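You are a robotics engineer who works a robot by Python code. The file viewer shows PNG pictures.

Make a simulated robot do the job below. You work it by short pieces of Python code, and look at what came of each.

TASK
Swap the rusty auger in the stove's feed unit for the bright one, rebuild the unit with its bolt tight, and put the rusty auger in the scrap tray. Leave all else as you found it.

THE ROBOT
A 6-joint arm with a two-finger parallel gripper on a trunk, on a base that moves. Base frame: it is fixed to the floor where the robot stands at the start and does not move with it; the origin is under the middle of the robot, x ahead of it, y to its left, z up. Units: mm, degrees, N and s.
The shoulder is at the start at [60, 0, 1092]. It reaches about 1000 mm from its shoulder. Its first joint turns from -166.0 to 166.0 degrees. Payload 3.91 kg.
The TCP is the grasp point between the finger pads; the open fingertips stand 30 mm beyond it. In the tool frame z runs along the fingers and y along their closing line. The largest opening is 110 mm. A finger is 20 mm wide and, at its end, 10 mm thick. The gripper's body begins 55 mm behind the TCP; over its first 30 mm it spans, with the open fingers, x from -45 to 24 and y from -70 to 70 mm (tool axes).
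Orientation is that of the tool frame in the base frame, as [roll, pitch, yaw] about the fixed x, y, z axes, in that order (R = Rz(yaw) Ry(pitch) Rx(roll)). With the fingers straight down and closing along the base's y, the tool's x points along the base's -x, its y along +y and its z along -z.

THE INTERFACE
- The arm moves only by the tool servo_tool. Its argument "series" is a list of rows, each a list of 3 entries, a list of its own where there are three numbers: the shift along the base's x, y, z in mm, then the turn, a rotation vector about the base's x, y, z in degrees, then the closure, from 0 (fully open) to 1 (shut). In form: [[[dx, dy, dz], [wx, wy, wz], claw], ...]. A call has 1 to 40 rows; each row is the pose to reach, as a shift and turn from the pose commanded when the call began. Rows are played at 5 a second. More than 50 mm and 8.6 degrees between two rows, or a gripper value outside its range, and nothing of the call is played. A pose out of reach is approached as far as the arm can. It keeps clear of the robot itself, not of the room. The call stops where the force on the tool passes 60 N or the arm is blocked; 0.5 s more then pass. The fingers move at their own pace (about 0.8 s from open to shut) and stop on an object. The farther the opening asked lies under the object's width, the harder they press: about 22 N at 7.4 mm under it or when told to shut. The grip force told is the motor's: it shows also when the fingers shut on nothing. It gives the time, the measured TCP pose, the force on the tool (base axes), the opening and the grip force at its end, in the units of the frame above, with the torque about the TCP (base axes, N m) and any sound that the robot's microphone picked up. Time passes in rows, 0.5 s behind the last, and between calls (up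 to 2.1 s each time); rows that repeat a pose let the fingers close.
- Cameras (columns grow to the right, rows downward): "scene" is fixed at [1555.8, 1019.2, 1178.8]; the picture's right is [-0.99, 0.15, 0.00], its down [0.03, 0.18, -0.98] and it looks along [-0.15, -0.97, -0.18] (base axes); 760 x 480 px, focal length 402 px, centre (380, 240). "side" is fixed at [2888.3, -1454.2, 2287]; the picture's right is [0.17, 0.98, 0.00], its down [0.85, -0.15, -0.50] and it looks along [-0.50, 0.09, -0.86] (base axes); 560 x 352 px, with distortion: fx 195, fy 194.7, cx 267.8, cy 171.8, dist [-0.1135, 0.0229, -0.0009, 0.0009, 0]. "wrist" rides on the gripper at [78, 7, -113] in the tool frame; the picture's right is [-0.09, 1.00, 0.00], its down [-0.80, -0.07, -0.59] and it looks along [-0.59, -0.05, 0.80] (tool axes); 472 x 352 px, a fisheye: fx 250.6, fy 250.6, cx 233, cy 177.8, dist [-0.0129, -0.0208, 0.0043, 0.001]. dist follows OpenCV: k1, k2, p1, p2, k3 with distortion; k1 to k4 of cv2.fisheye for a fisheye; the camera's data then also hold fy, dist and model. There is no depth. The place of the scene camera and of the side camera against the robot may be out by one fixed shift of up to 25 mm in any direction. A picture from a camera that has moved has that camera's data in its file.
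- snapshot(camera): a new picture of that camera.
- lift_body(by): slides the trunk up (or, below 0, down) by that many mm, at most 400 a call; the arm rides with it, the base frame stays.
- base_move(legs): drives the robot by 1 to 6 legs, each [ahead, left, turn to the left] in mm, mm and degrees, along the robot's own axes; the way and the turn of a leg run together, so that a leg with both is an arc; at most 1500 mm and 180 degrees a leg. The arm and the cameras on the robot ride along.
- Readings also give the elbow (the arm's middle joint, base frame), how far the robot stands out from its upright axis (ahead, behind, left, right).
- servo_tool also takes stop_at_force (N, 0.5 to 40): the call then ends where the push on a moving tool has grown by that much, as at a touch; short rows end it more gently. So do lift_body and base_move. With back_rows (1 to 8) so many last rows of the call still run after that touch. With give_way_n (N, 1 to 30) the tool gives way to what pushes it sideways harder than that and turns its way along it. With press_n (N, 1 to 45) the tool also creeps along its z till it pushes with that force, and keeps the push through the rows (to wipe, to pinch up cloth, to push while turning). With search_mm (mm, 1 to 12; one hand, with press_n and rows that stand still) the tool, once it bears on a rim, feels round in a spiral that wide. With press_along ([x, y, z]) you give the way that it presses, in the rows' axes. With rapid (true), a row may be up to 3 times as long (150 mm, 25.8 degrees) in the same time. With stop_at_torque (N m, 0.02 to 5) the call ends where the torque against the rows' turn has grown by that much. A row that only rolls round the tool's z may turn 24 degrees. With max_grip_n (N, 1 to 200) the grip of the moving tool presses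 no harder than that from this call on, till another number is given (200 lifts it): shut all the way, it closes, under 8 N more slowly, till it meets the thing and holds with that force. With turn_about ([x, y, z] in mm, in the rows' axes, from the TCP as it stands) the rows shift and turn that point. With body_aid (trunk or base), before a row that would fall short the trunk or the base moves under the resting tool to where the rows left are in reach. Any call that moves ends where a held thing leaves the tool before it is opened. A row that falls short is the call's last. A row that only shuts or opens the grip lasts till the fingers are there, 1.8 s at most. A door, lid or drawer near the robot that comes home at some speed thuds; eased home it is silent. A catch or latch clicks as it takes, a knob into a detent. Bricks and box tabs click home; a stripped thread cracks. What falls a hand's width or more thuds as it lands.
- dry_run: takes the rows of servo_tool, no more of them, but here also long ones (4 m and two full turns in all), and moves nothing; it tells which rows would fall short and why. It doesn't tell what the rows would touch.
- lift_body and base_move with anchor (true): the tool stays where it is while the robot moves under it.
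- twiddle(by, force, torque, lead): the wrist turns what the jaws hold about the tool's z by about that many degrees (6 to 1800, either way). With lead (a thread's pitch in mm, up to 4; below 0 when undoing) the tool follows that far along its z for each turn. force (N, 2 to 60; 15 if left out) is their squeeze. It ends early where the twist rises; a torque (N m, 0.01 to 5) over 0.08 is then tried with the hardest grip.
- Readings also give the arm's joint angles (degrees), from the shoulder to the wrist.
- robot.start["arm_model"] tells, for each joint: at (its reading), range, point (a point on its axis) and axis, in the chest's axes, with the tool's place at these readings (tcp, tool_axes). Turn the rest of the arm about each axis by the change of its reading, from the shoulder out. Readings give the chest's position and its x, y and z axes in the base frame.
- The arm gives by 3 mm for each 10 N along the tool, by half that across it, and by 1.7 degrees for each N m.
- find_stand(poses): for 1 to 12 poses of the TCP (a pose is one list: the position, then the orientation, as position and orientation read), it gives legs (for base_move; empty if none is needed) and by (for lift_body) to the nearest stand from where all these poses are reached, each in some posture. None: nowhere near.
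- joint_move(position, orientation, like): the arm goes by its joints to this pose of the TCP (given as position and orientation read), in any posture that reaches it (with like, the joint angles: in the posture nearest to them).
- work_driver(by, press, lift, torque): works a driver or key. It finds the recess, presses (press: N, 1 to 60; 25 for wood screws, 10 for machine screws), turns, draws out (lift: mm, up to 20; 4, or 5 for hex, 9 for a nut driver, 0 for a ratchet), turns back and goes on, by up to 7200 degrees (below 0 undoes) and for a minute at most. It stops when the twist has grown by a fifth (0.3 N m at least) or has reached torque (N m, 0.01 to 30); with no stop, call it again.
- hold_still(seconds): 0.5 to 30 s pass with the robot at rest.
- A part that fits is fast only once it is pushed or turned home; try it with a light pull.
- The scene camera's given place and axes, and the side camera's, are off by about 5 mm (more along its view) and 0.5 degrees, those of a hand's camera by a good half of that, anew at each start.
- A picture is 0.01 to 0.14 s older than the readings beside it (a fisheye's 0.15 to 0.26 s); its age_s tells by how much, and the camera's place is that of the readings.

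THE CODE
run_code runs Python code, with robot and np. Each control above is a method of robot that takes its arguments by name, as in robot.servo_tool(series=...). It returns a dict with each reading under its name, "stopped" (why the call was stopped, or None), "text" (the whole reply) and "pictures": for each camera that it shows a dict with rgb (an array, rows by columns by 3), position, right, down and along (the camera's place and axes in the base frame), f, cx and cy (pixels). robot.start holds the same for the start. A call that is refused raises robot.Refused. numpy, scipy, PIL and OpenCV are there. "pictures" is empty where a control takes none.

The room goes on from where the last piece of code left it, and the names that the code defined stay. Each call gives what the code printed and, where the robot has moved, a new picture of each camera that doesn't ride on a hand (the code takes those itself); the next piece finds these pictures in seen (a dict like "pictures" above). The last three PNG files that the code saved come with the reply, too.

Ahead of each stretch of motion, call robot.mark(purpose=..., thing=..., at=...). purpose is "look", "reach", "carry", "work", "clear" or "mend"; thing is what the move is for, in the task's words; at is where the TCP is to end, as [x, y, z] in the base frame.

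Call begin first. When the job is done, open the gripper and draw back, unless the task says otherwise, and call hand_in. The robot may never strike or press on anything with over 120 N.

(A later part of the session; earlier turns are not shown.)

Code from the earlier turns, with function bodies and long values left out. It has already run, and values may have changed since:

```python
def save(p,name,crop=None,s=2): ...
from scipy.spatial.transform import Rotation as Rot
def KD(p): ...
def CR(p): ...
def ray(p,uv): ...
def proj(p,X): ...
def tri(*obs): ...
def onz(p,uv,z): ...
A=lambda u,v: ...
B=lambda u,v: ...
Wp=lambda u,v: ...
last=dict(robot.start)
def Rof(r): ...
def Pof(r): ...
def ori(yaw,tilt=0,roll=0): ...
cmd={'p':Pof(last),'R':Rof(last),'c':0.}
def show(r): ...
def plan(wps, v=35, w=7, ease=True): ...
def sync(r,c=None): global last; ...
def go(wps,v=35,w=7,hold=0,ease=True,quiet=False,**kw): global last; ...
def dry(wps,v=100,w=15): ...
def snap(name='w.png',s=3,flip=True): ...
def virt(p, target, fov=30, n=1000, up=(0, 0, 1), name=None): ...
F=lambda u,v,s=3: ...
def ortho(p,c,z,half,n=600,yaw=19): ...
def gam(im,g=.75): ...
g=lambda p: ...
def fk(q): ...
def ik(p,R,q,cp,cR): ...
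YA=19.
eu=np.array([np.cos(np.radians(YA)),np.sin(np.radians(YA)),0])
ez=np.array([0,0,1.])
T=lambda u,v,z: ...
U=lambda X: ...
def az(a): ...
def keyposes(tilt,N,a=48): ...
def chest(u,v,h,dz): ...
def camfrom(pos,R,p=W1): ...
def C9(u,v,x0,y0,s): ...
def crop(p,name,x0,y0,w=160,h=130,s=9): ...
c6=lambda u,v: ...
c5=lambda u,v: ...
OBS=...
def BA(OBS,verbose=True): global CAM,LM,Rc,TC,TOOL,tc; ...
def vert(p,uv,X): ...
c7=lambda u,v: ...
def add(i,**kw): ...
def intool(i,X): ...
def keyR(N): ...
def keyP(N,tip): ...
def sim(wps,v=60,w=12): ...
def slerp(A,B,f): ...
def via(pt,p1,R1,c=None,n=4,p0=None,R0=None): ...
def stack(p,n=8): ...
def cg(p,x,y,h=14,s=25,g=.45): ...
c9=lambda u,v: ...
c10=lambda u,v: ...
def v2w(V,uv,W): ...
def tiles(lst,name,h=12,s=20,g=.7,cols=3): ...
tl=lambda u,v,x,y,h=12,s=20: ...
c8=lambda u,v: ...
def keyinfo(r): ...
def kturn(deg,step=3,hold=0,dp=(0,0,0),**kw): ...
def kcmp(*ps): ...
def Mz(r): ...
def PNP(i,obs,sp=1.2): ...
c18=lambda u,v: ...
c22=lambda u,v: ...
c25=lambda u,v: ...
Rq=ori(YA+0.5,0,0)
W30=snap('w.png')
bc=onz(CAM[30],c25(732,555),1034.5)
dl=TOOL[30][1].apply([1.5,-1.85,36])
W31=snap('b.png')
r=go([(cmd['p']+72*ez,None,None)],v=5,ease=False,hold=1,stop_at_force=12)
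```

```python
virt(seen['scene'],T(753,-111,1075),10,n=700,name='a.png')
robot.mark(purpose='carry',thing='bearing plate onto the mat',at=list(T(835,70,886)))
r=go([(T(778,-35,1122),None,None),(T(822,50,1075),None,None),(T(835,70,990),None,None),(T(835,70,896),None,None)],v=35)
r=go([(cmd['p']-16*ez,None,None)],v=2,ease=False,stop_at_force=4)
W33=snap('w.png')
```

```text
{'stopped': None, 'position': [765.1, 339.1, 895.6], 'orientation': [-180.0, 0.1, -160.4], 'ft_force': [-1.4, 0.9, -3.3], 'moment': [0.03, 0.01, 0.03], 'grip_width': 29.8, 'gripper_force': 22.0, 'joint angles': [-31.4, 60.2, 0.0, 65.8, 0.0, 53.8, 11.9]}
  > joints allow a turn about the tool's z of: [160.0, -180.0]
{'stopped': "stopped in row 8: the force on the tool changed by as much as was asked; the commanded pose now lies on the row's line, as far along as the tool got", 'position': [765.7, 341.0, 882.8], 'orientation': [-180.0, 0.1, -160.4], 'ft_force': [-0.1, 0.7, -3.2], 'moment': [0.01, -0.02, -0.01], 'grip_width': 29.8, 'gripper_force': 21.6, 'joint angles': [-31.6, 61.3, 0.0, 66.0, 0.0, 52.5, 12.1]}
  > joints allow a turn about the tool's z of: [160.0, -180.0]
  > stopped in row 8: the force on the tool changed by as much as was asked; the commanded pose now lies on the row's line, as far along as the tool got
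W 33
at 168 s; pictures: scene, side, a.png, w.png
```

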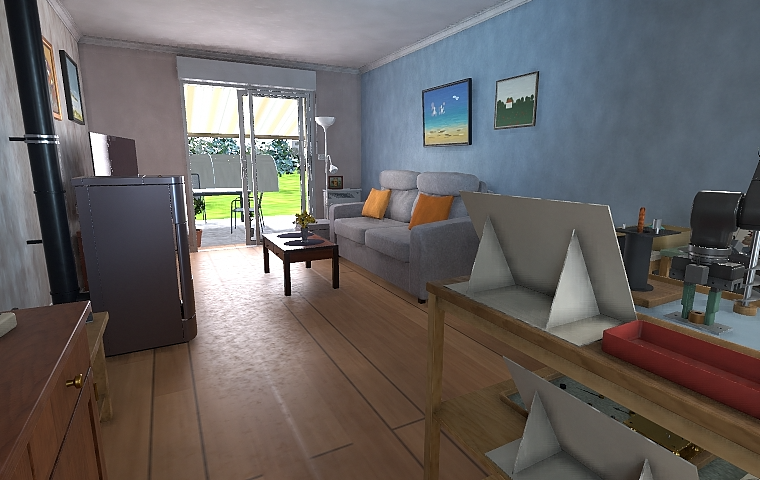

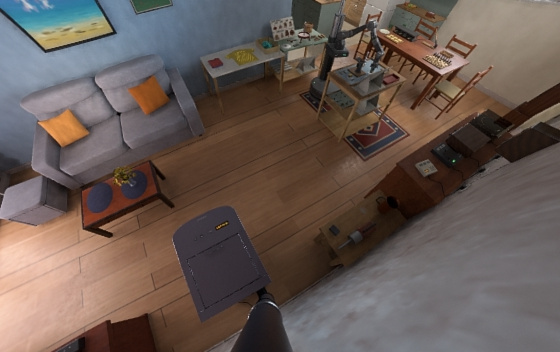

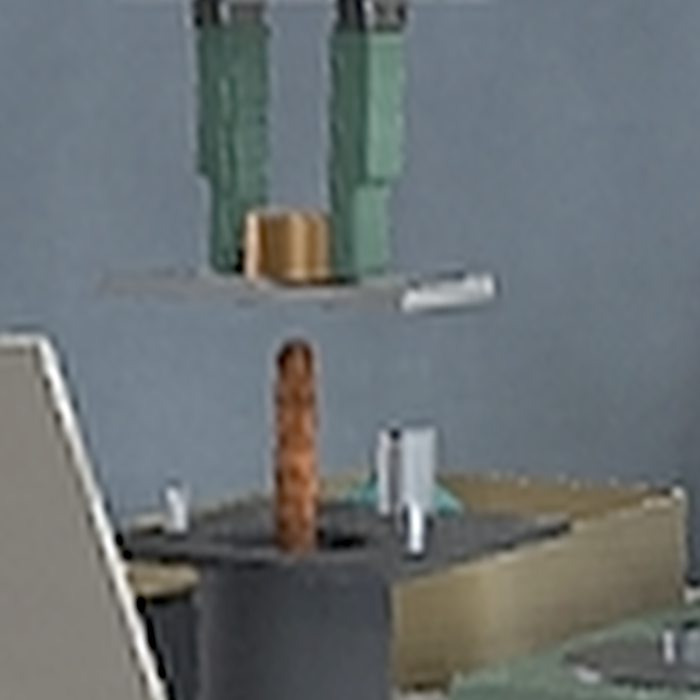

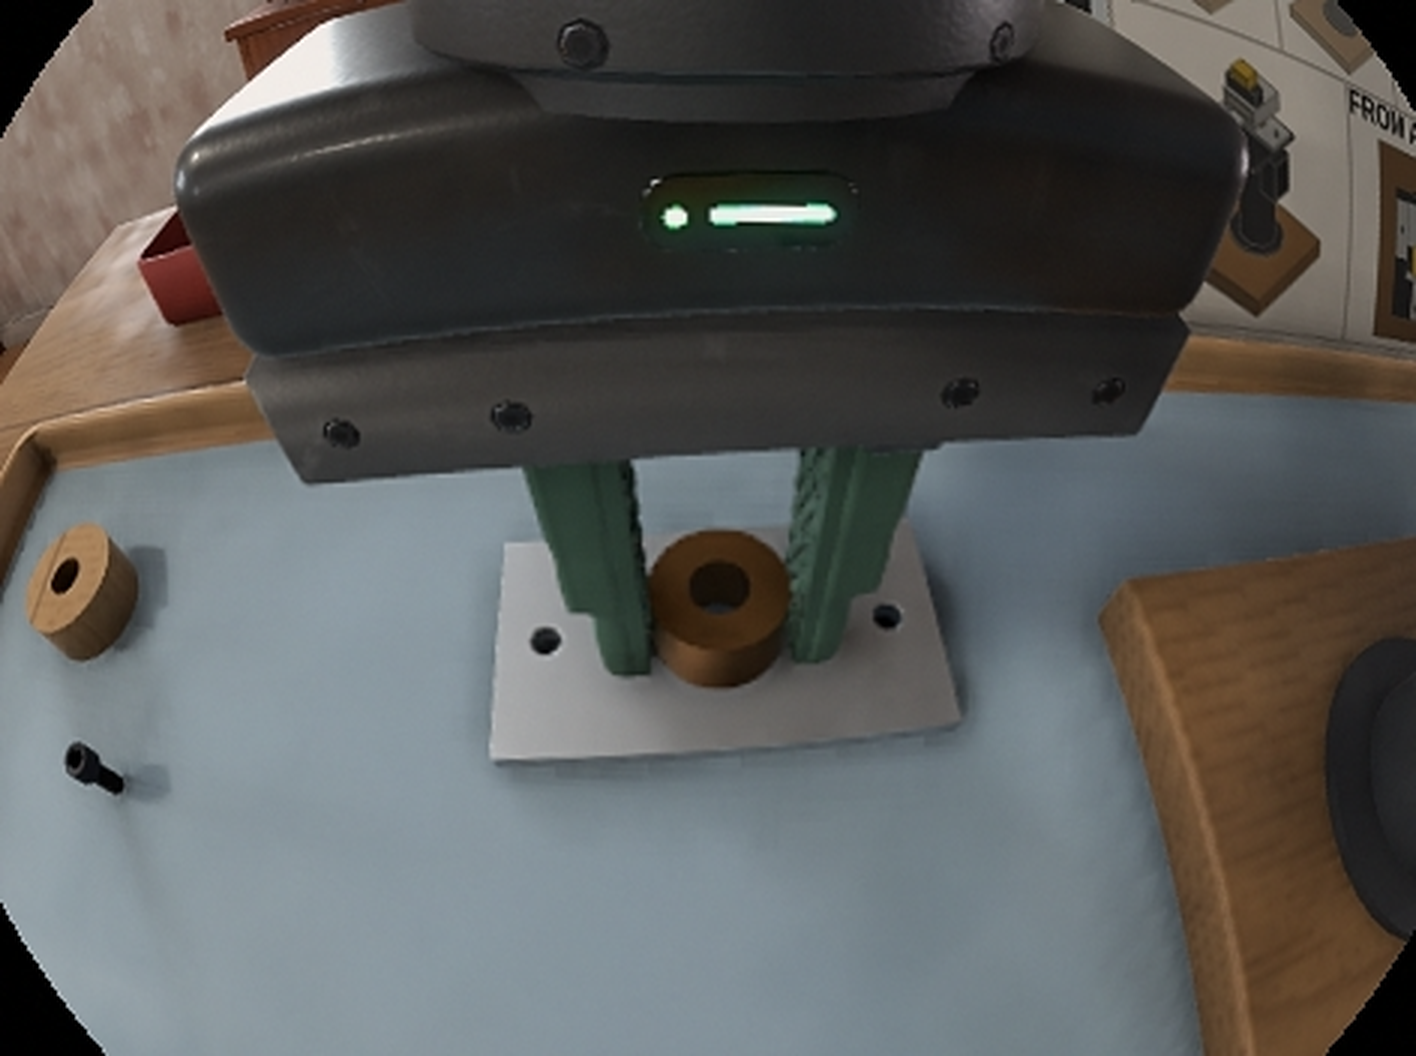

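```python
BPMAT=(Pof(last),Rof(last))
for i in (32,33,31,28,29): PNP(i,{})
print('card TL',U(tri((CAM[25],F(1390,297)),(CAM[1],F(528,503)))[0]),'BL',U(tri((CAM[25],F(1021,598)),(CAM[32],F(492,555)),(CAM[9],F(1294,603)))[0]),U(onz(CAM[25],F(1021,598),842)))
print('tray',U(onz(CAM[1],F(512,780),877)),U(onz(CAM[9],F(1372,548),877)),U(onz(CAM[27],F(1090,535),877)),U(onz(CAM[32],F(460,495),841)),U(vert(CAM[33],F(172,325),LM['trNL'])),U(vert(CAM[33],F(139,261),LM['trNL'])))
Rg=ori(YA+58,75,0); dA=Rg.inv().apply([0,0,-1]); gp=np.array([0,0,12.]); AT=gp+dA*188
def rotu(a): return Rot.from_rotvec(-eu*a,degrees=True)*Rg
print(U(rotu(90).apply(dA)))
G=T(753.6,-111.2,1054)-Rg.apply(gp)
tipP=lambda tip,a:(T(*tip)-rotu(a).apply(AT),rotu(a),None)
w1=[(cmd['p']+45*ez,None,None),(T(815,35,1100),ori(YA+5,8),None),(T(760,-110,1135),ori(YA+30,40),None),(T(720,-165,1095),ori(YA+52,68),None),(G-Rg.apply([0,0,45]),Rg,0.65)]
w2=[(G,Rg,None),(G+178*ez,Rg,None),tipP((900,70,1030),20),tipP((1050,105,930),42),tipP((1062,84,862),60),tipP((1062,82,862),75),tipP((1062,82,868),90)]
sim(w1+w2,v=70,w=15)
```

```text
card TL [1108.33   27.   1099.76] BL [952.95  22.02 840.54] [951.06  21.01 842.  ]
tray [996.66  46.51 877.  ] [1009.57   40.58  877.  ] [1004.     48.71  877.  ] [1006.17   54.04  841.  ] [1008.46  316.05  838.94] [1008.06  316.49  878.05]
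[ 0. -1. -0.]
[832.  68. 950.] z [ 0.02  0.   -1.  ] x [-1.   -0.02 -0.02] [-31.  52.  69.   0.  56.  11.] 0.0
[ 825.   53. 1017.] z [ 0.07  0.   -1.  ] x [-1.   -0.05 -0.07] [-30.  45.  71.  -0.  59.   8.] 0.0
[ 817.   39. 1083.] z [ 0.13  0.01 -0.99] x [-0.99 -0.08 -0.13] [-28.  38.  71.  -0.  62.   5.] 0.0
[ 800.   -4. 1109.] z [ 0.27  0.08 -0.96] x [-0.94 -0.19 -0.29] [-23.  31.  78.   5.  53. -10.] 0.0
[ 780.  -57. 1122.] z [ 0.43  0.19 -0.88] x [-0.83 -0.3  -0.47] [-13.  27.  84.  20.  46. -37.] 0.0
[ 760. -109. 1135.] z [ 0.56  0.32 -0.77] x [-0.67 -0.38 -0.64] [ -1.  25.  84.  40.  48. -70.] 0.0
[ 744. -132. 1119.] z [ 0.6   0.5  -0.62] x [-0.5  -0.38 -0.78] [ 10.  29.  84.  59.  59. -96.] 0.0
[ 727. -155. 1102.] z [ 0.59  0.67 -0.45] x [-0.31 -0.33 -0.89] [  18.   36.   83.   69.   73. -114.] 0.0
[ 722. -161. 1081.] z [ 0.54  0.78 -0.31] x [-0.18 -0.26 -0.95] [  20.   43.   80.   73.   84. -123.] 0.0
[ 742. -130. 1060.] z [ 0.51  0.82 -0.26] x [-0.14 -0.22 -0.97] [  17.   47.   79.   76.   85. -127.] 0.0
[ 747. -121. 1114.] z [ 0.51  0.82 -0.26] x [-0.14 -0.22 -0.97] [  16.   42.   78.   76.   85. -120.] 0.0
[ 747. -121. 1182.] z [ 0.51  0.82 -0.26] x [-0.14 -0.22 -0.97] [  16.   35.   76.   76.   87. -111.] 0.0
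[ 755. -108. 1234.] z [ 0.51  0.81 -0.27] x [-0.14 -0.24 -0.96] [  14.   31.   73.   75.   87. -104.] 0.0
[ 790.  -49. 1229.] z [ 0.51  0.79 -0.34] x [-0.14 -0.32 -0.94] [   5.   30.   73.   73.   78. -103.] 0.0
[ 825.   10. 1223.] z [ 0.51  0.76 -0.4 ] x [-0.14 -0.39 -0.91] [  -3.   30.   71.   69.   69. -100.] 0.0
[ 860.   68. 1218.] z [ 0.51  0.72 -0.47] x [-0.14 -0.47 -0.87] [-12.  32.  67.  64.  60. -95.] 0.0
[ 894.  126. 1212.] z [ 0.51  0.68 -0.52] x [-0.14 -0.54 -0.83] [-20.  35.  62.  57.  54. -87.] 0.0
[ 940.  157. 1172.] z [ 0.51  0.61 -0.6 ] x [-0.14 -0.63 -0.76] [-25.  42.  55.  48.  49. -83.] 0.0
[ 986.  187. 1131.] z [ 0.51  0.54 -0.67] x [-0.14 -0.72 -0.68] [-29.  50.  47.  37.  47. -76.] 0.0
[1031.  217. 1090.] z [ 0.51  0.46 -0.73] x [-0.14 -0.79 -0.6 ] [-33.  59.  36.  26.  47. -69.] 0.0
[1049.  234. 1030.] z [ 0.51  0.33 -0.79] x [-0.14 -0.88 -0.46] [-36.  66.  32.  13.  46. -63.] 0.0
[1056.  246.  964.] z [ 0.51  0.18 -0.84] x [-0.14 -0.95 -0.28] [-40.  73.  29.  -1.  45. -56.] 0.0
[1056.  264.  920.] z [ 0.51 -0.04 -0.86] x [-0.14 -0.99 -0.03] [-44.  80.  23. -19.  50. -48.] 0.0
[1056.  273.  878.] z [ 0.51 -0.26 -0.82] x [-0.14 -0.97  0.22] [-47.  90.  11. -33.  60. -46.] 0.0
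at 168 s; pictures: none, as the robot has not moved
```

```python
Rg=ori(YA+52,80,0); dA=Rg.inv().apply([0,0,-1]); gp=np.array([0,0,15.]); AT=gp+dA*188
G=T(753.6,-111.2,1054)-Rg.apply(gp)
robot.mark(purpose='clear',thing='bearing plate',at=list(cmd['p']+45*ez))
r=go([(None,None,0.6)],ease=False,quiet=True)
W34=snap('b.png',s=2)
w1=[(cmd['p']+45*ez,None,None),(T(812,30,1105),ori(YA+6,8),None),(T(750,-110,1135),ori(YA+32,40),None),(T(715,-160,1100),ori(YA+48,68),None),(G-Rg.apply([0,0,45]),Rg,0.7)]
robot.mark(purpose='reach',thing='rusty auger',at=list(G))
r=go(w1,v=38,w=6.5)
W35=snap('w.png');crop(W35,'a.png',130,140,220,200,6.5)
w2=[(G,Rg,None),(G+178*ez,Rg,None),tipP((900,70,1030),20),tipP((1050,105,930),42),tipP((1060,84,862),60),tipP((1060,82,862),75),tipP((1060,82,868),90)]
sim(w2,v=120,w=25)
```

```text
W 34
{'stopped': None, 'position': [731.1, 81.8, 1063.8], 'orientation': [177.8, 79.7, -111.1], 'ft_force': [-0.3, -0.1, 0.0], 'moment': [-0.02, 0.03, -0.04], 'grip_width': 32.4, 'gripper_force': 0.0, 'joint angles': [20.8, 48.2, 0.0, 81.9, 80.9, 84.8, -129.5]}
  > joints allow a turn about the tool's z of: [300.0, -40.0]
W 35
[ 745. -123. 1122.] z [ 0.61  0.78 -0.17] x [-0.11 -0.14 -0.98] [  17.   40.   83.   83.   83. -123.] 0.0
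[ 745. -123. 1232.] z [ 0.61  0.78 -0.17] x [-0.11 -0.14 -0.98] [  17.   30.   78.   82.   85. -108.] 0.0
[ 799.  -30. 1227.] z [ 0.61  0.75 -0.27] x [-0.11 -0.26 -0.96] [   3.   29.   77.   79.   70. -107.] 0.0
[ 856.   65. 1218.] z [ 0.61  0.7  -0.37] x [-0.11 -0.39 -0.91] [ -11.   30.   73.   73.   55. -102.] 0.0
[ 918.  142. 1189.] z [ 0.61  0.64 -0.47] x [-0.11 -0.53 -0.84] [-23.  37.  64.  61.  43. -93.] 0.0
[ 992.  191. 1123.] z [ 0.61  0.54 -0.59] x [-0.11 -0.67 -0.73] [-30.  50.  51.  44.  37. -82.] 0.0
[1044.  230. 1043.] z [ 0.61  0.39 -0.69] x [-0.11 -0.82 -0.56] [-36.  62.  40.  21.  34. -68.] 0.0
[1051.  253.  946.] z [ 0.61  0.14 -0.78] x [-0.11 -0.96 -0.26] [-41.  72.  38. -11.  32. -49.] 0.0
[1051.  273.  880.] z [ 0.61 -0.17 -0.78] x [-0.11 -0.98  0.14] [-46.  83.  29. -39.  44. -36.] 0.0
at 175 s; pictures: scene, side, b.png, w.png, a.png
```

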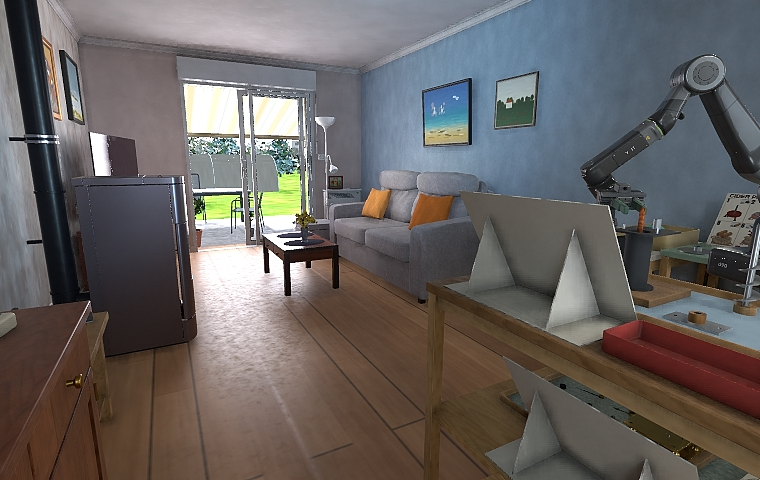

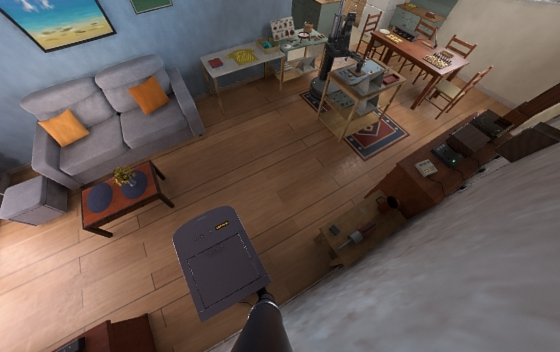

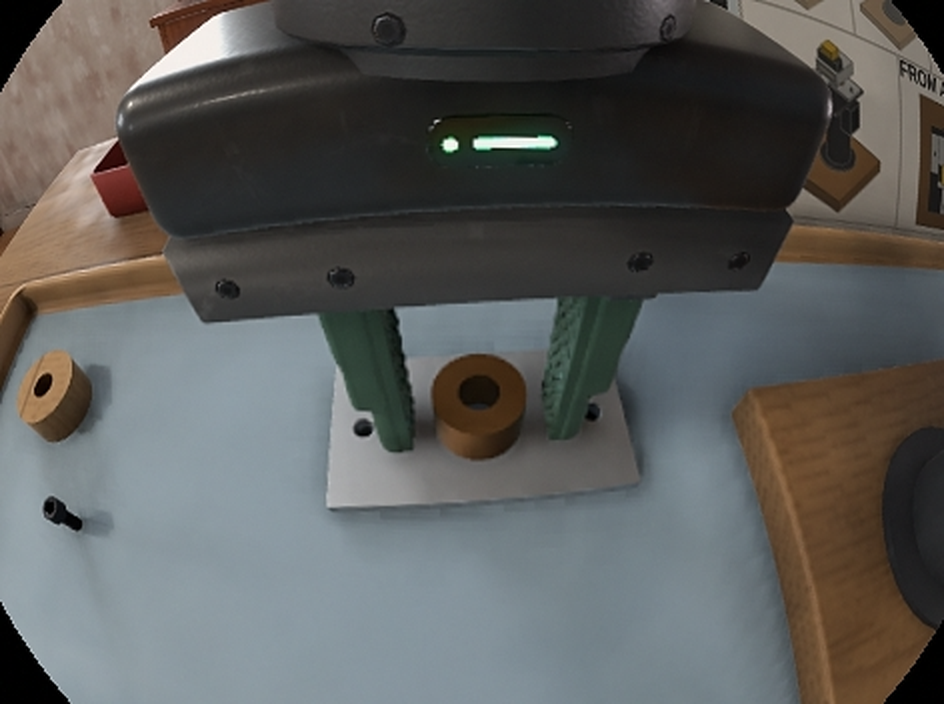

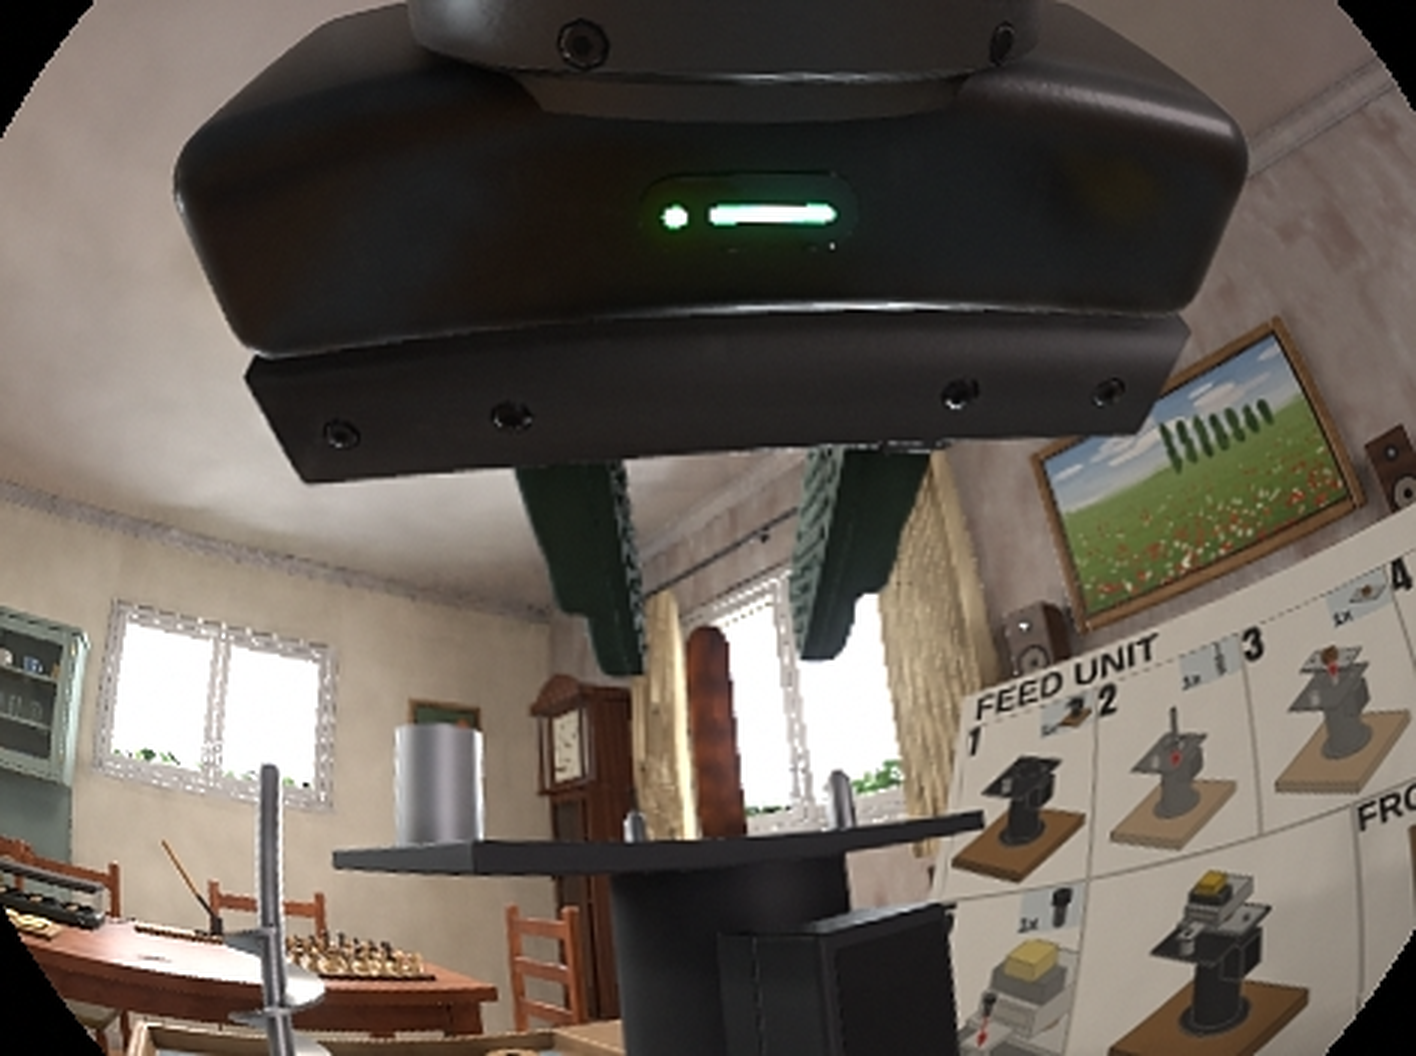

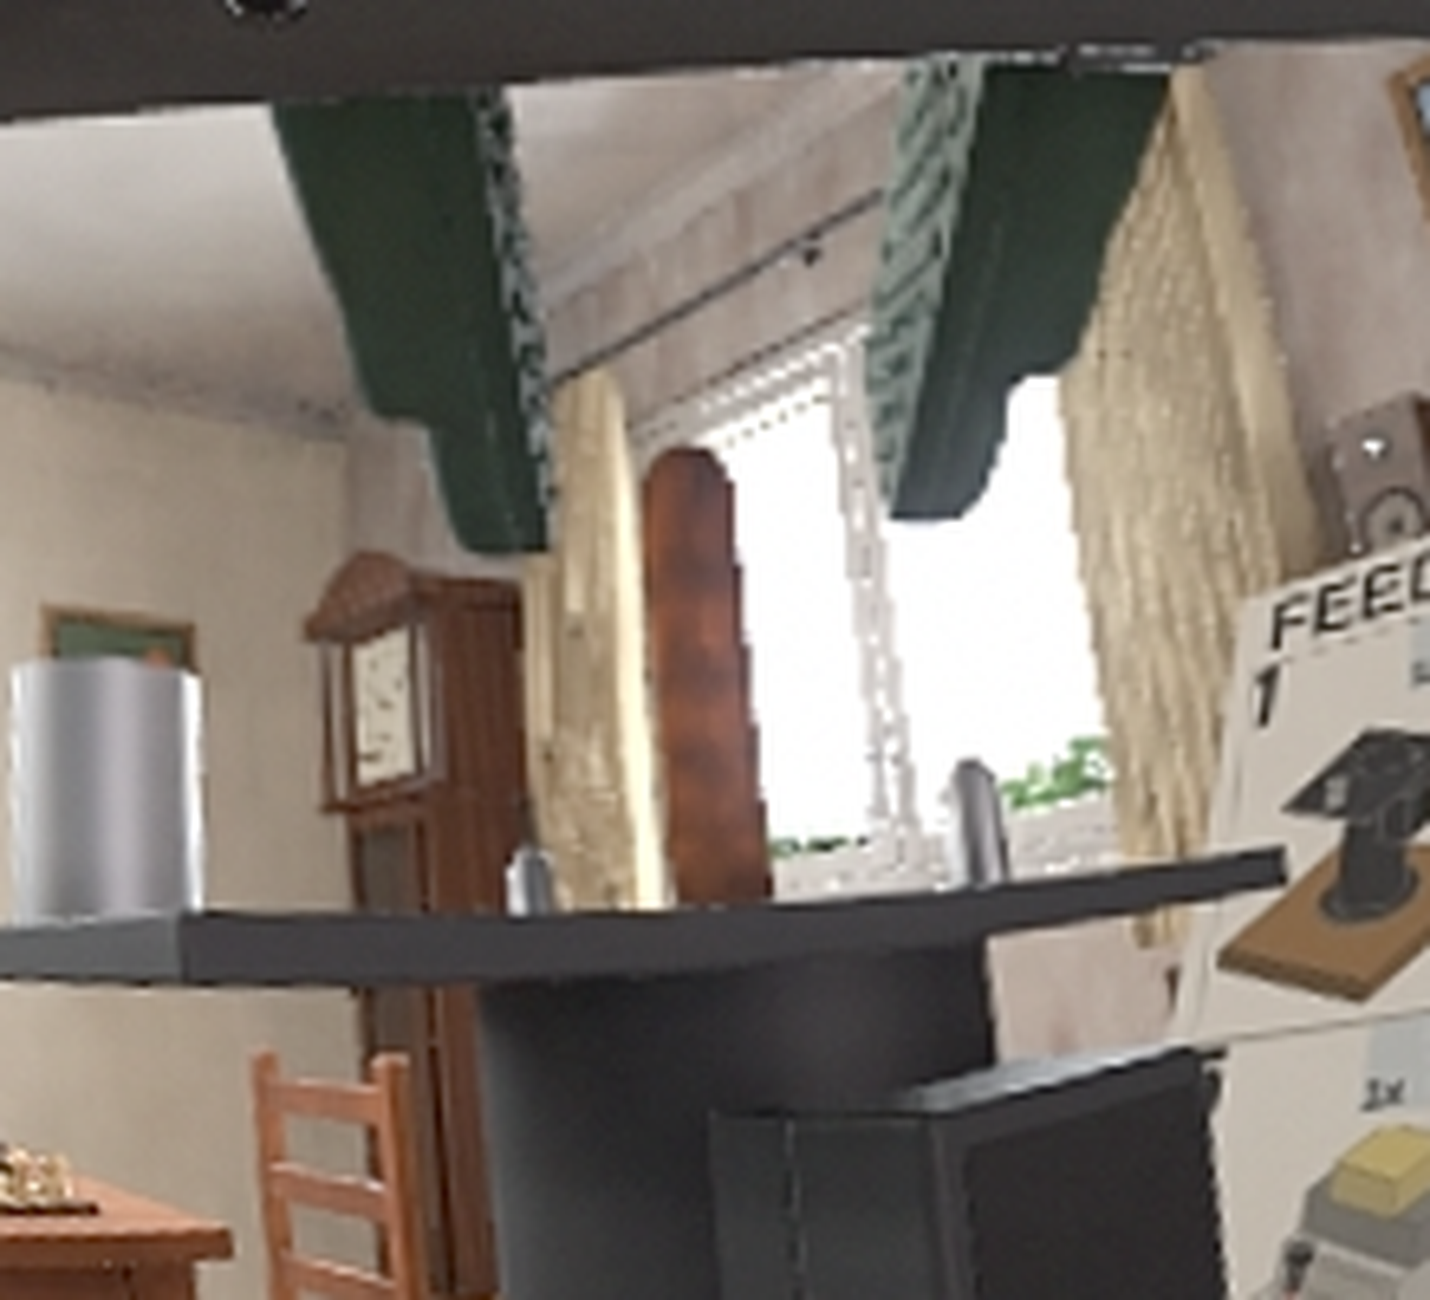

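```python
PNP(35,dict(plNR=c25(183,913),plNL=F(333,850),pinR=c25(972,762),pinL=c25(527,849)))
for uv in [c25(685,458),c25(700,680),c25(721,890)]:
    X=vert(CAM[35],uv,LM['shaft']);print(U(X),intool(35,X))
print('bright',U(vert(CAM[35],F(269,767),LM['augtop'])),U(vert(CAM[35],F(279,1040),LM['augtop'])))
X=vert(CAM[35],c25(692,565),LM['shaft']);t=intool(35,X);print(U(X),t)
dl=TOOL[35][1].apply([0,t[1],t[2]-15])
r=go([(cmd['p']+dl,None,0.78)],v=5,ease=False,stop_at_force=6,quiet=True);print(r['stopped'])
if not r['stopped']:
    r=go([(None,None,1)],ease=False)
    W36=snap('b.png',s=2)
    robot.mark(purpose='carry',thing='rusty auger out of the tube',at=list(cmd['p']+180*ez))
    r=go([(cmd['p']+25*ez,None,None)],v=5,ease=False,stop_at_force=14)
    if not r['stopped'] and np.linalg.norm(r['ft_force'])<7:
        r=go([(cmd['p']+155*ez,None,None)],v=16,hold=1)
    W37=snap('w.png')
```

```text
pnp [-0.31 -0.47 -0.81  0.06 -0.02  0.01] [-0.12 -0.65  0.45  0.8   0.39  0.75 -0.65 -0.65]
[ 753.33 -111.07 1068.31] [-16.21   2.03  59.71]
[ 752.87 -110.69 1039.9 ] [11.76  2.45 64.76]
[ 753.02 -110.81 1014.14] [37.11  2.09 69.33]
bright [ 662.36   87.95 1047.47] [662.07  87.98 921.71]
[ 753.09 -110.87 1054.38] [-2.5   2.26 62.19]
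None
{'stopped': None, 'position': [742.5, 127.1, 1055.1], 'orientation': [179.5, 79.8, -109.4], 'ft_force': [0.6, 0.0, -0.3], 'moment': [0.0, -0.06, 0.02], 'grip_width': 11.3, 'gripper_force': 21.9, 'joint angles': [15.8, 48.9, 0.0, 82.5, 84.3, 80.9, -130.7]}
  > mean force: [0.21, -0.13, -0.17]
  > joints allow a turn about the tool's z of: [300.0, -40.0]
W 36
{'stopped': None, 'position': [742.3, 127.9, 1080.3], 'orientation': [177.8, 80.0, -111.0], 'ft_force': [0.0, -0.6, -2.2], 'moment': [-0.05, 0.02, 0.0], 'grip_width': 11.2, 'gripper_force': 21.7, 'joint angles': [15.7, 46.2, 0.0, 82.5, 84.2, 81.3, -127.7]}
  > joints allow a turn about the tool's z of: [300.0, -40.0]
{'stopped': None, 'position': [742.2, 127.5, 1235.2], 'orientation': [177.8, 80.0, -111.0], 'ft_force': [0.4, 1.6, -2.6], 'moment': [-0.01, 0.04, 0.05], 'grip_width': 11.2, 'gripper_force': 21.7, 'joint angles': [15.5, 31.0, 0.0, 77.0, 81.5, 83.8, -107.0]}
  > joints allow a turn about the tool's z of: [270.0, -60.0]
W 37
at 182 s; pictures: scene, side, b.png, w.png
```

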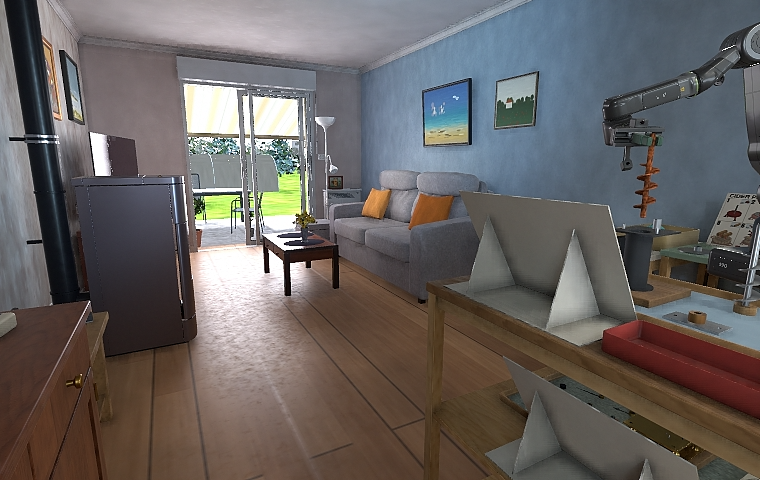

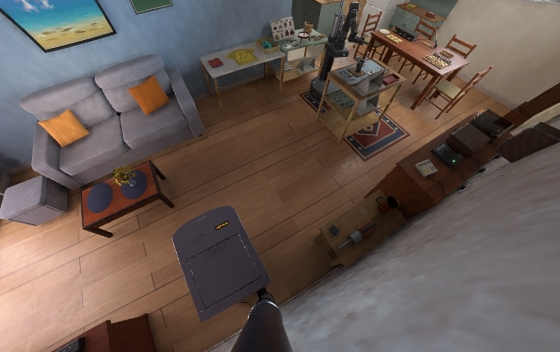

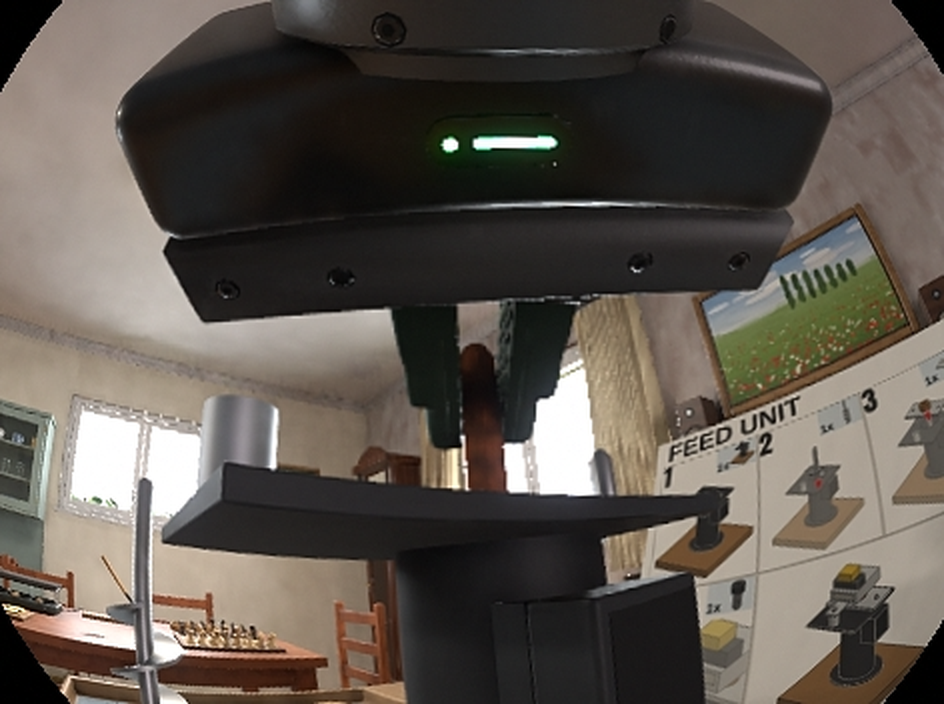

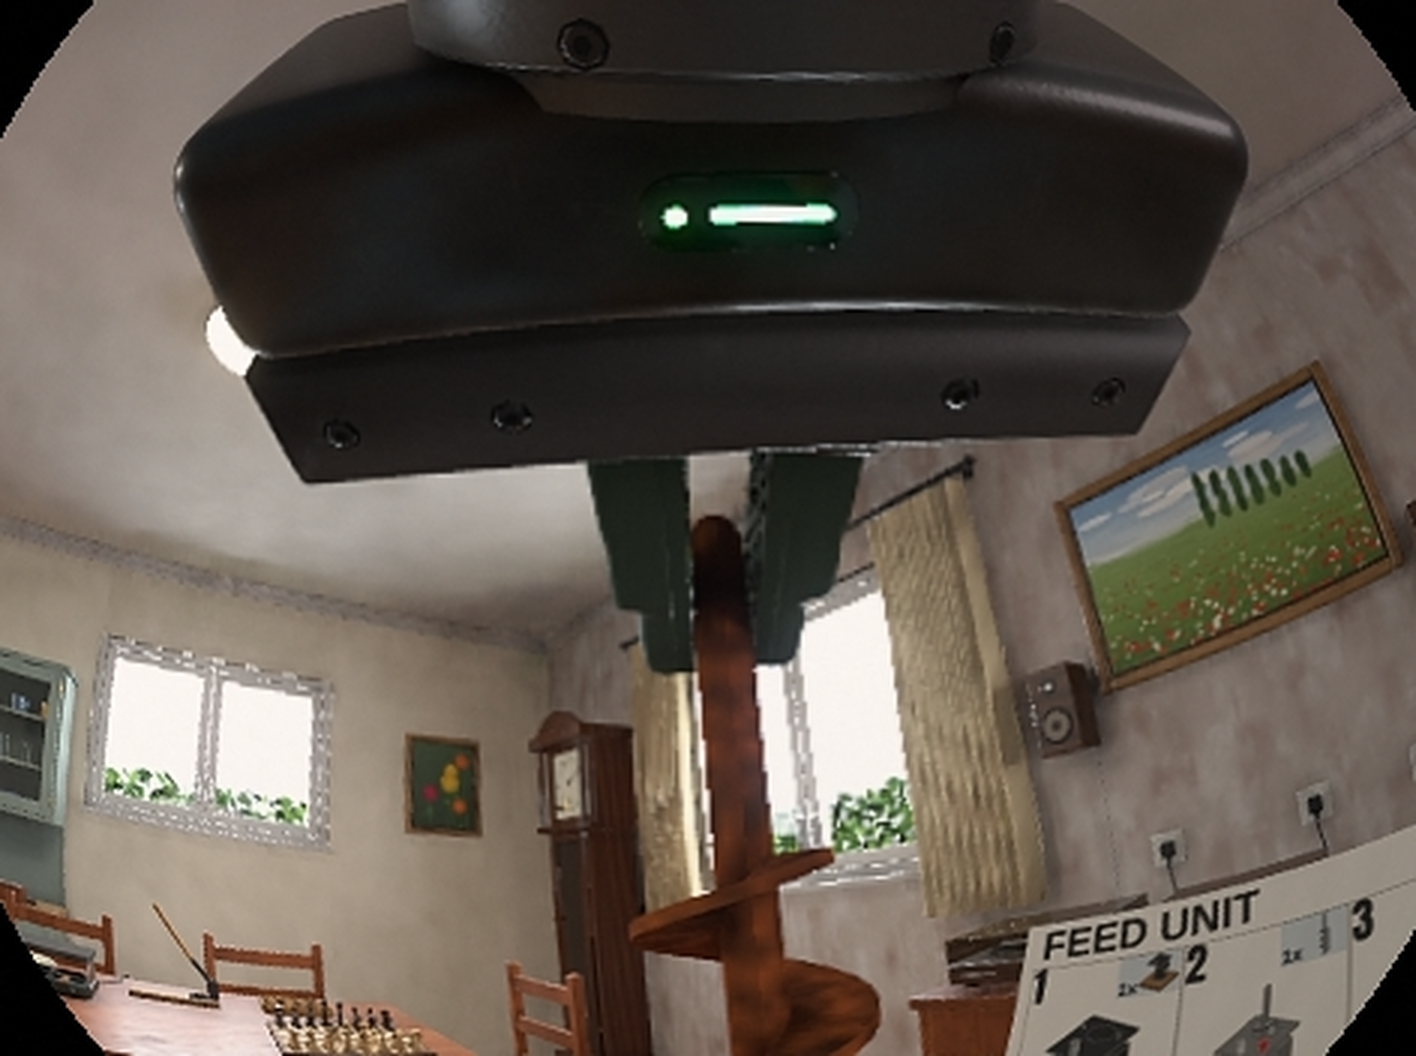

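```python
robot.mark(purpose='carry',thing='rusty auger to the scrap tray',at=list(tipP((1062,82,868),90)[0]))
r=go([tipP((800,-50,1050),5),tipP((900,75,1030),18),tipP((1040,112,940),38),tipP((1062,88,880),55)],v=30,w=5)
W38=snap('w.png')
```

```text
{'stopped': None, 'position': [918.2, 567.1, 997.7], 'orientation': [-146.1, 27.3, -78.1], 'ft_force': [0.4, -0.6, -2.1], 'moment': [0.19, 0.11, 0.0], 'grip_width': 11.2, 'gripper_force': 21.7, 'joint angles': [-37.6, 69.6, 0.0, 33.7, 10.1, 34.9, -61.9]}
  > joints allow a turn about the tool's z of: [230.0, -110.0]
W 38
at 187 s; pictures: scene, side, w.png
```

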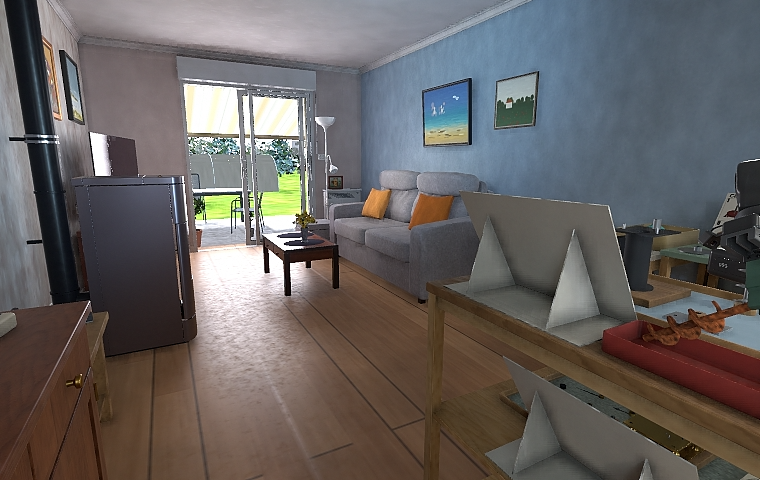

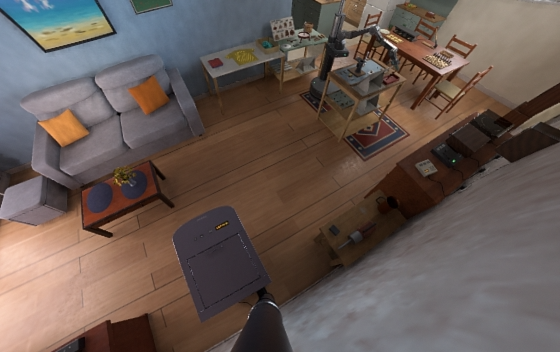

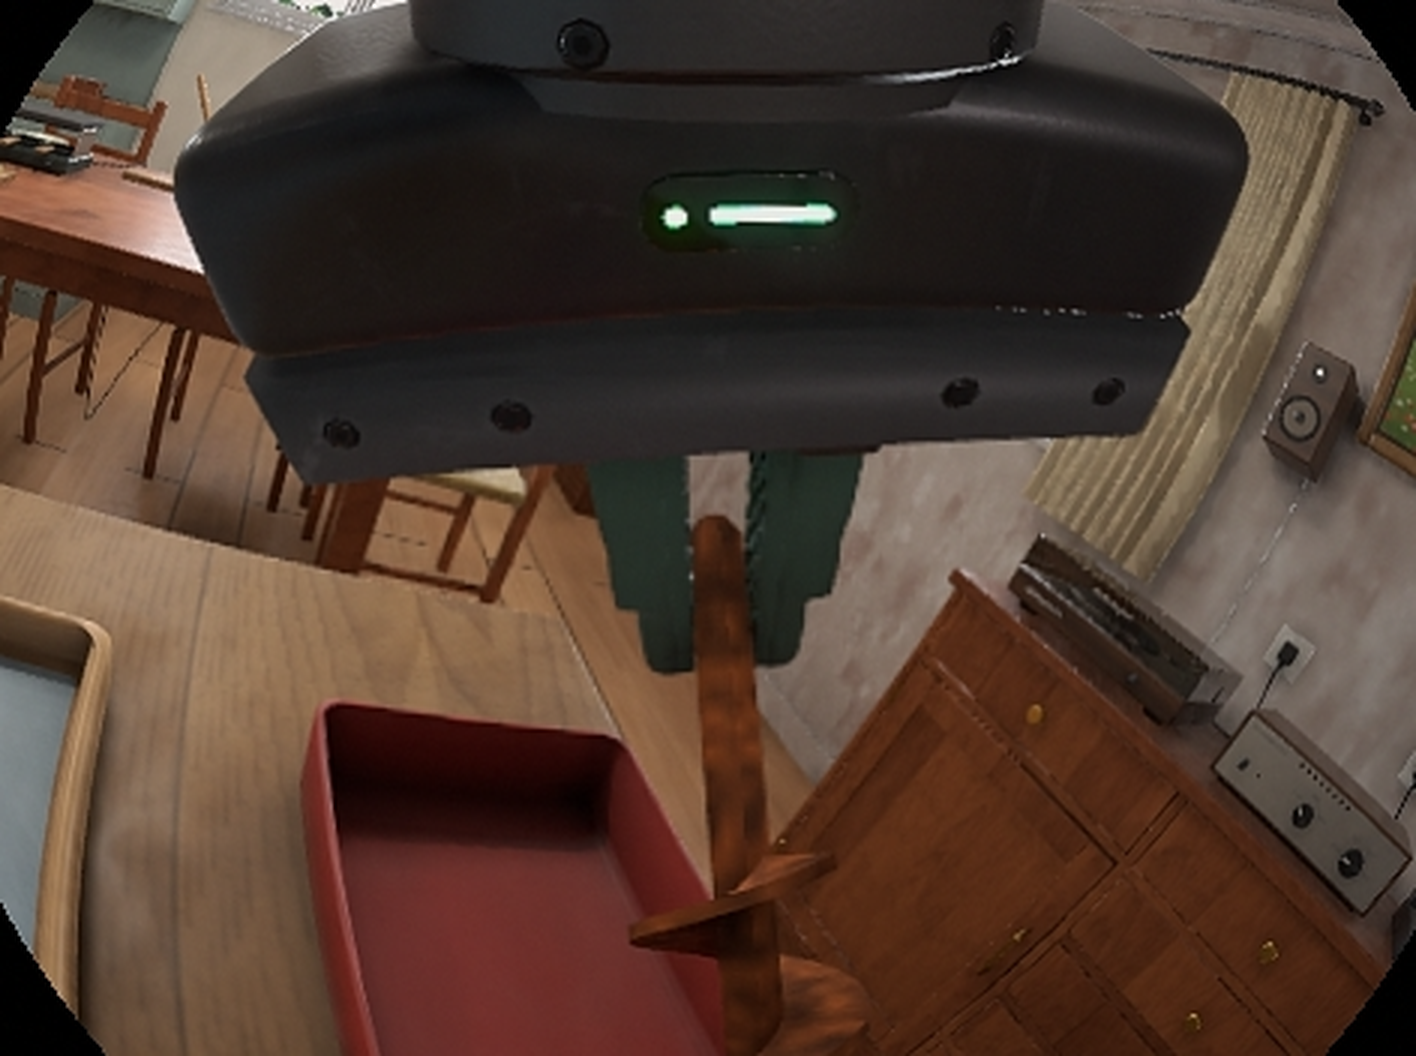

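```python
PNP(38,{});print(U(onz(CAM[38],F(320,700),877)),U(onz(CAM[38],F(620,737),877)),'tip',U(TOOL[38][0]+TOOL[38][1].apply(AT)))
r=go([tipP((1062,82,877),70),tipP((1062,80,876),80),tipP((1062,79,876),89.5)],v=16,w=4.5)
r=go([(cmd['p']-20*ez,None,None)],v=2,ease=False,stop_at_force=3.5)
W39=snap('w.png');print('tip',U(Pof(r)+Rof(r).apply(AT)),'grip',U(Pof(r)+Rof(r).apply(gp)))
```

```text
[1004.11  318.12  877.  ] [1119.66  317.54  877.  ] tip [1061.73   88.96  877.57]
{'stopped': None, 'position': [907.2, 599.1, 889.2], 'orientation': [-141.5, -7.9, -77.7], 'ft_force': [-0.1, 0.6, 1.2], 'moment': [-0.2, -0.07, -0.06], 'grip_width': 11.2, 'gripper_force': 21.8, 'joint angles': [-46.2, 86.3, 0.0, 22.0, -36.5, 47.3, -39.3]}
  > joints allow a turn about the tool's z of: [210.0, -130.0]
{'stopped': "stopped in row 7: the force on the tool changed by as much as was asked; the commanded pose now lies on the row's line, as far along as the tool got", 'position': [907.5, 597.3, 877.9], 'orientation': [-141.6, -8.1, -77.1], 'ft_force': [0.9, 0.3, 0.4], 'moment': [-0.12, -0.08, 0.09], 'grip_width': 11.2, 'gripper_force': 22.4, 'joint angles': [-46.1, 87.3, 0.0, 21.6, -36.7, 46.7, -39.5]}
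  > joints allow a turn about the tool's z of: [210.0, -130.0]
  > stopped in row 7: the force on the tool changed by as much as was asked; the commanded pose now lies on the row's line, as far along as the tool got
W 39
tip [1061.91   78.67  867.02] grip [1061.61  266.67  866.26]
at 191 s; pictures: scene, side, w.png
```

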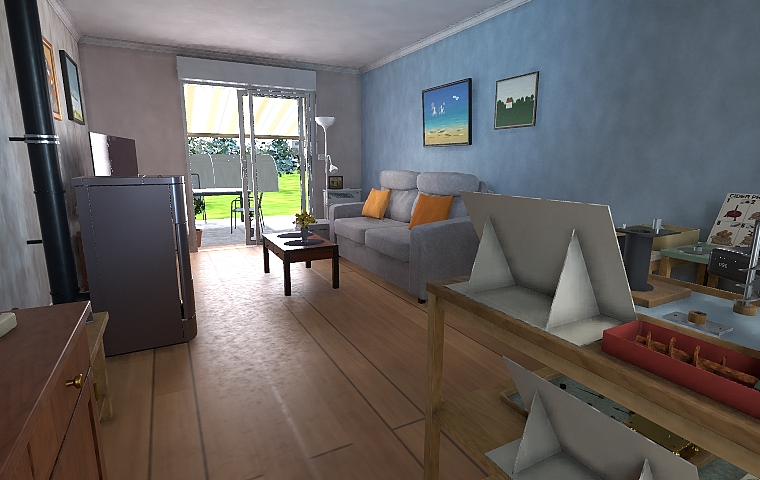

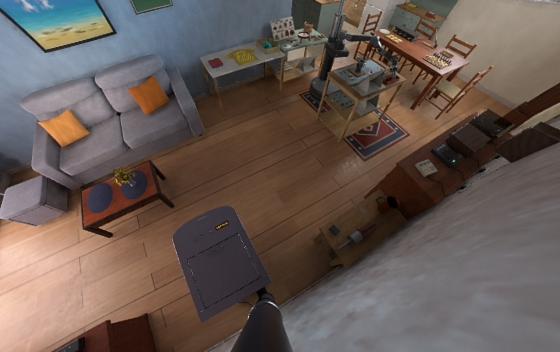

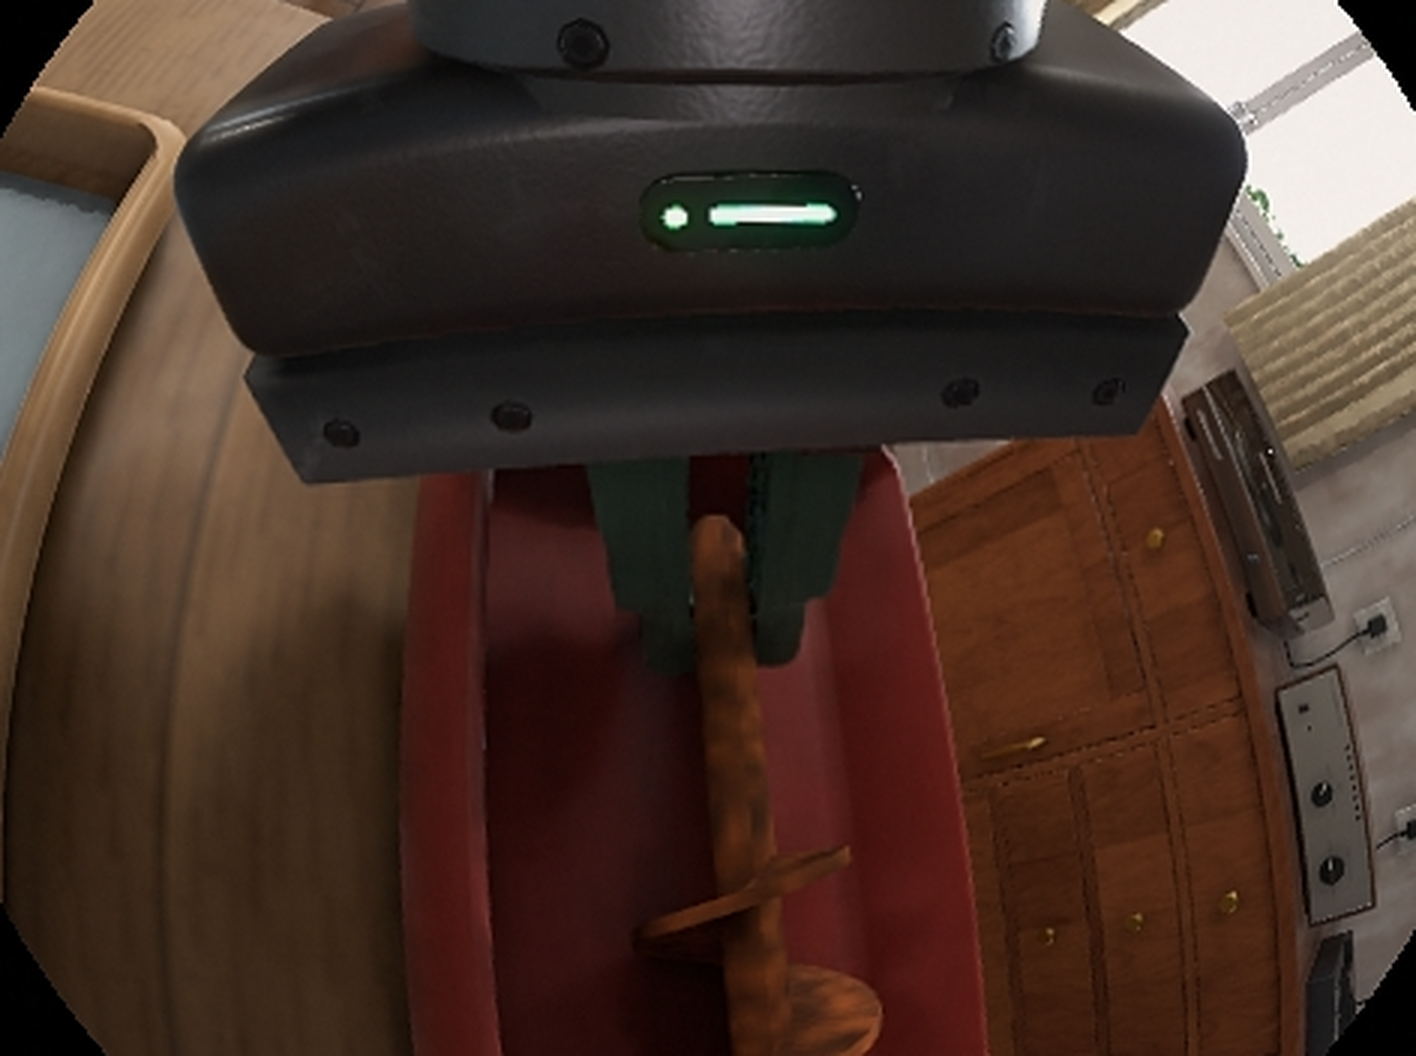

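```python
zt=cmd['R'].apply([0,0,1])
robot.mark(purpose='clear',thing='rusty auger',at=list(cmd['p']-60*zt))
r=go([(cmd['p']+1*ez,None,0.84)],ease=False)
BA0=T(662.2,88,1049)
robot.mark(purpose='reach',thing='bright auger',at=list(BA0-15*ez))
R0=cmd['R']
r=go([(cmd['p']-50*zt,None,None),(T(930,240,1060),slerp(R0,Rq,.35),0.75),(T(760,140,1125),slerp(R0,Rq,.85),None),(T(672,93,1110),Rq,None),(BA0+45*ez,Rq,None)],v=38,w=7)
W40=snap('w.png');crop(W40,'a.png',170,170,140,140,8)
```

```text
{'stopped': None, 'position': [907.8, 598.2, 878.7], 'orientation': [-141.9, -7.6, -77.1], 'ft_force': [-1.1, -0.8, 1.7], 'moment': [0.0, 0.04, 0.0], 'grip_width': 17.1, 'gripper_force': 0.1, 'joint angles': [-46.0, 87.2, 0.0, 21.5, -35.7, 46.7, -40.1]}
  > joints allow a turn about the tool's z of: [210.0, -130.0]
{'stopped': None, 'position': [599.3, 298.4, 1094.6], 'orientation': [179.9, 0.3, -161.1], 'ft_force': [0.2, 0.6, 0.8], 'moment': [0.03, 0.02, 0.05], 'grip_width': 27.5, 'gripper_force': 0.1, 'joint angles': [-38.0, 25.7, 0.0, 90.9, 0.1, 63.0, 19.2]}
  > joints allow a turn about the tool's z of: [150.0, -190.0]
W 40
at 197 s; pictures: scene, side, w.png, a.png
```

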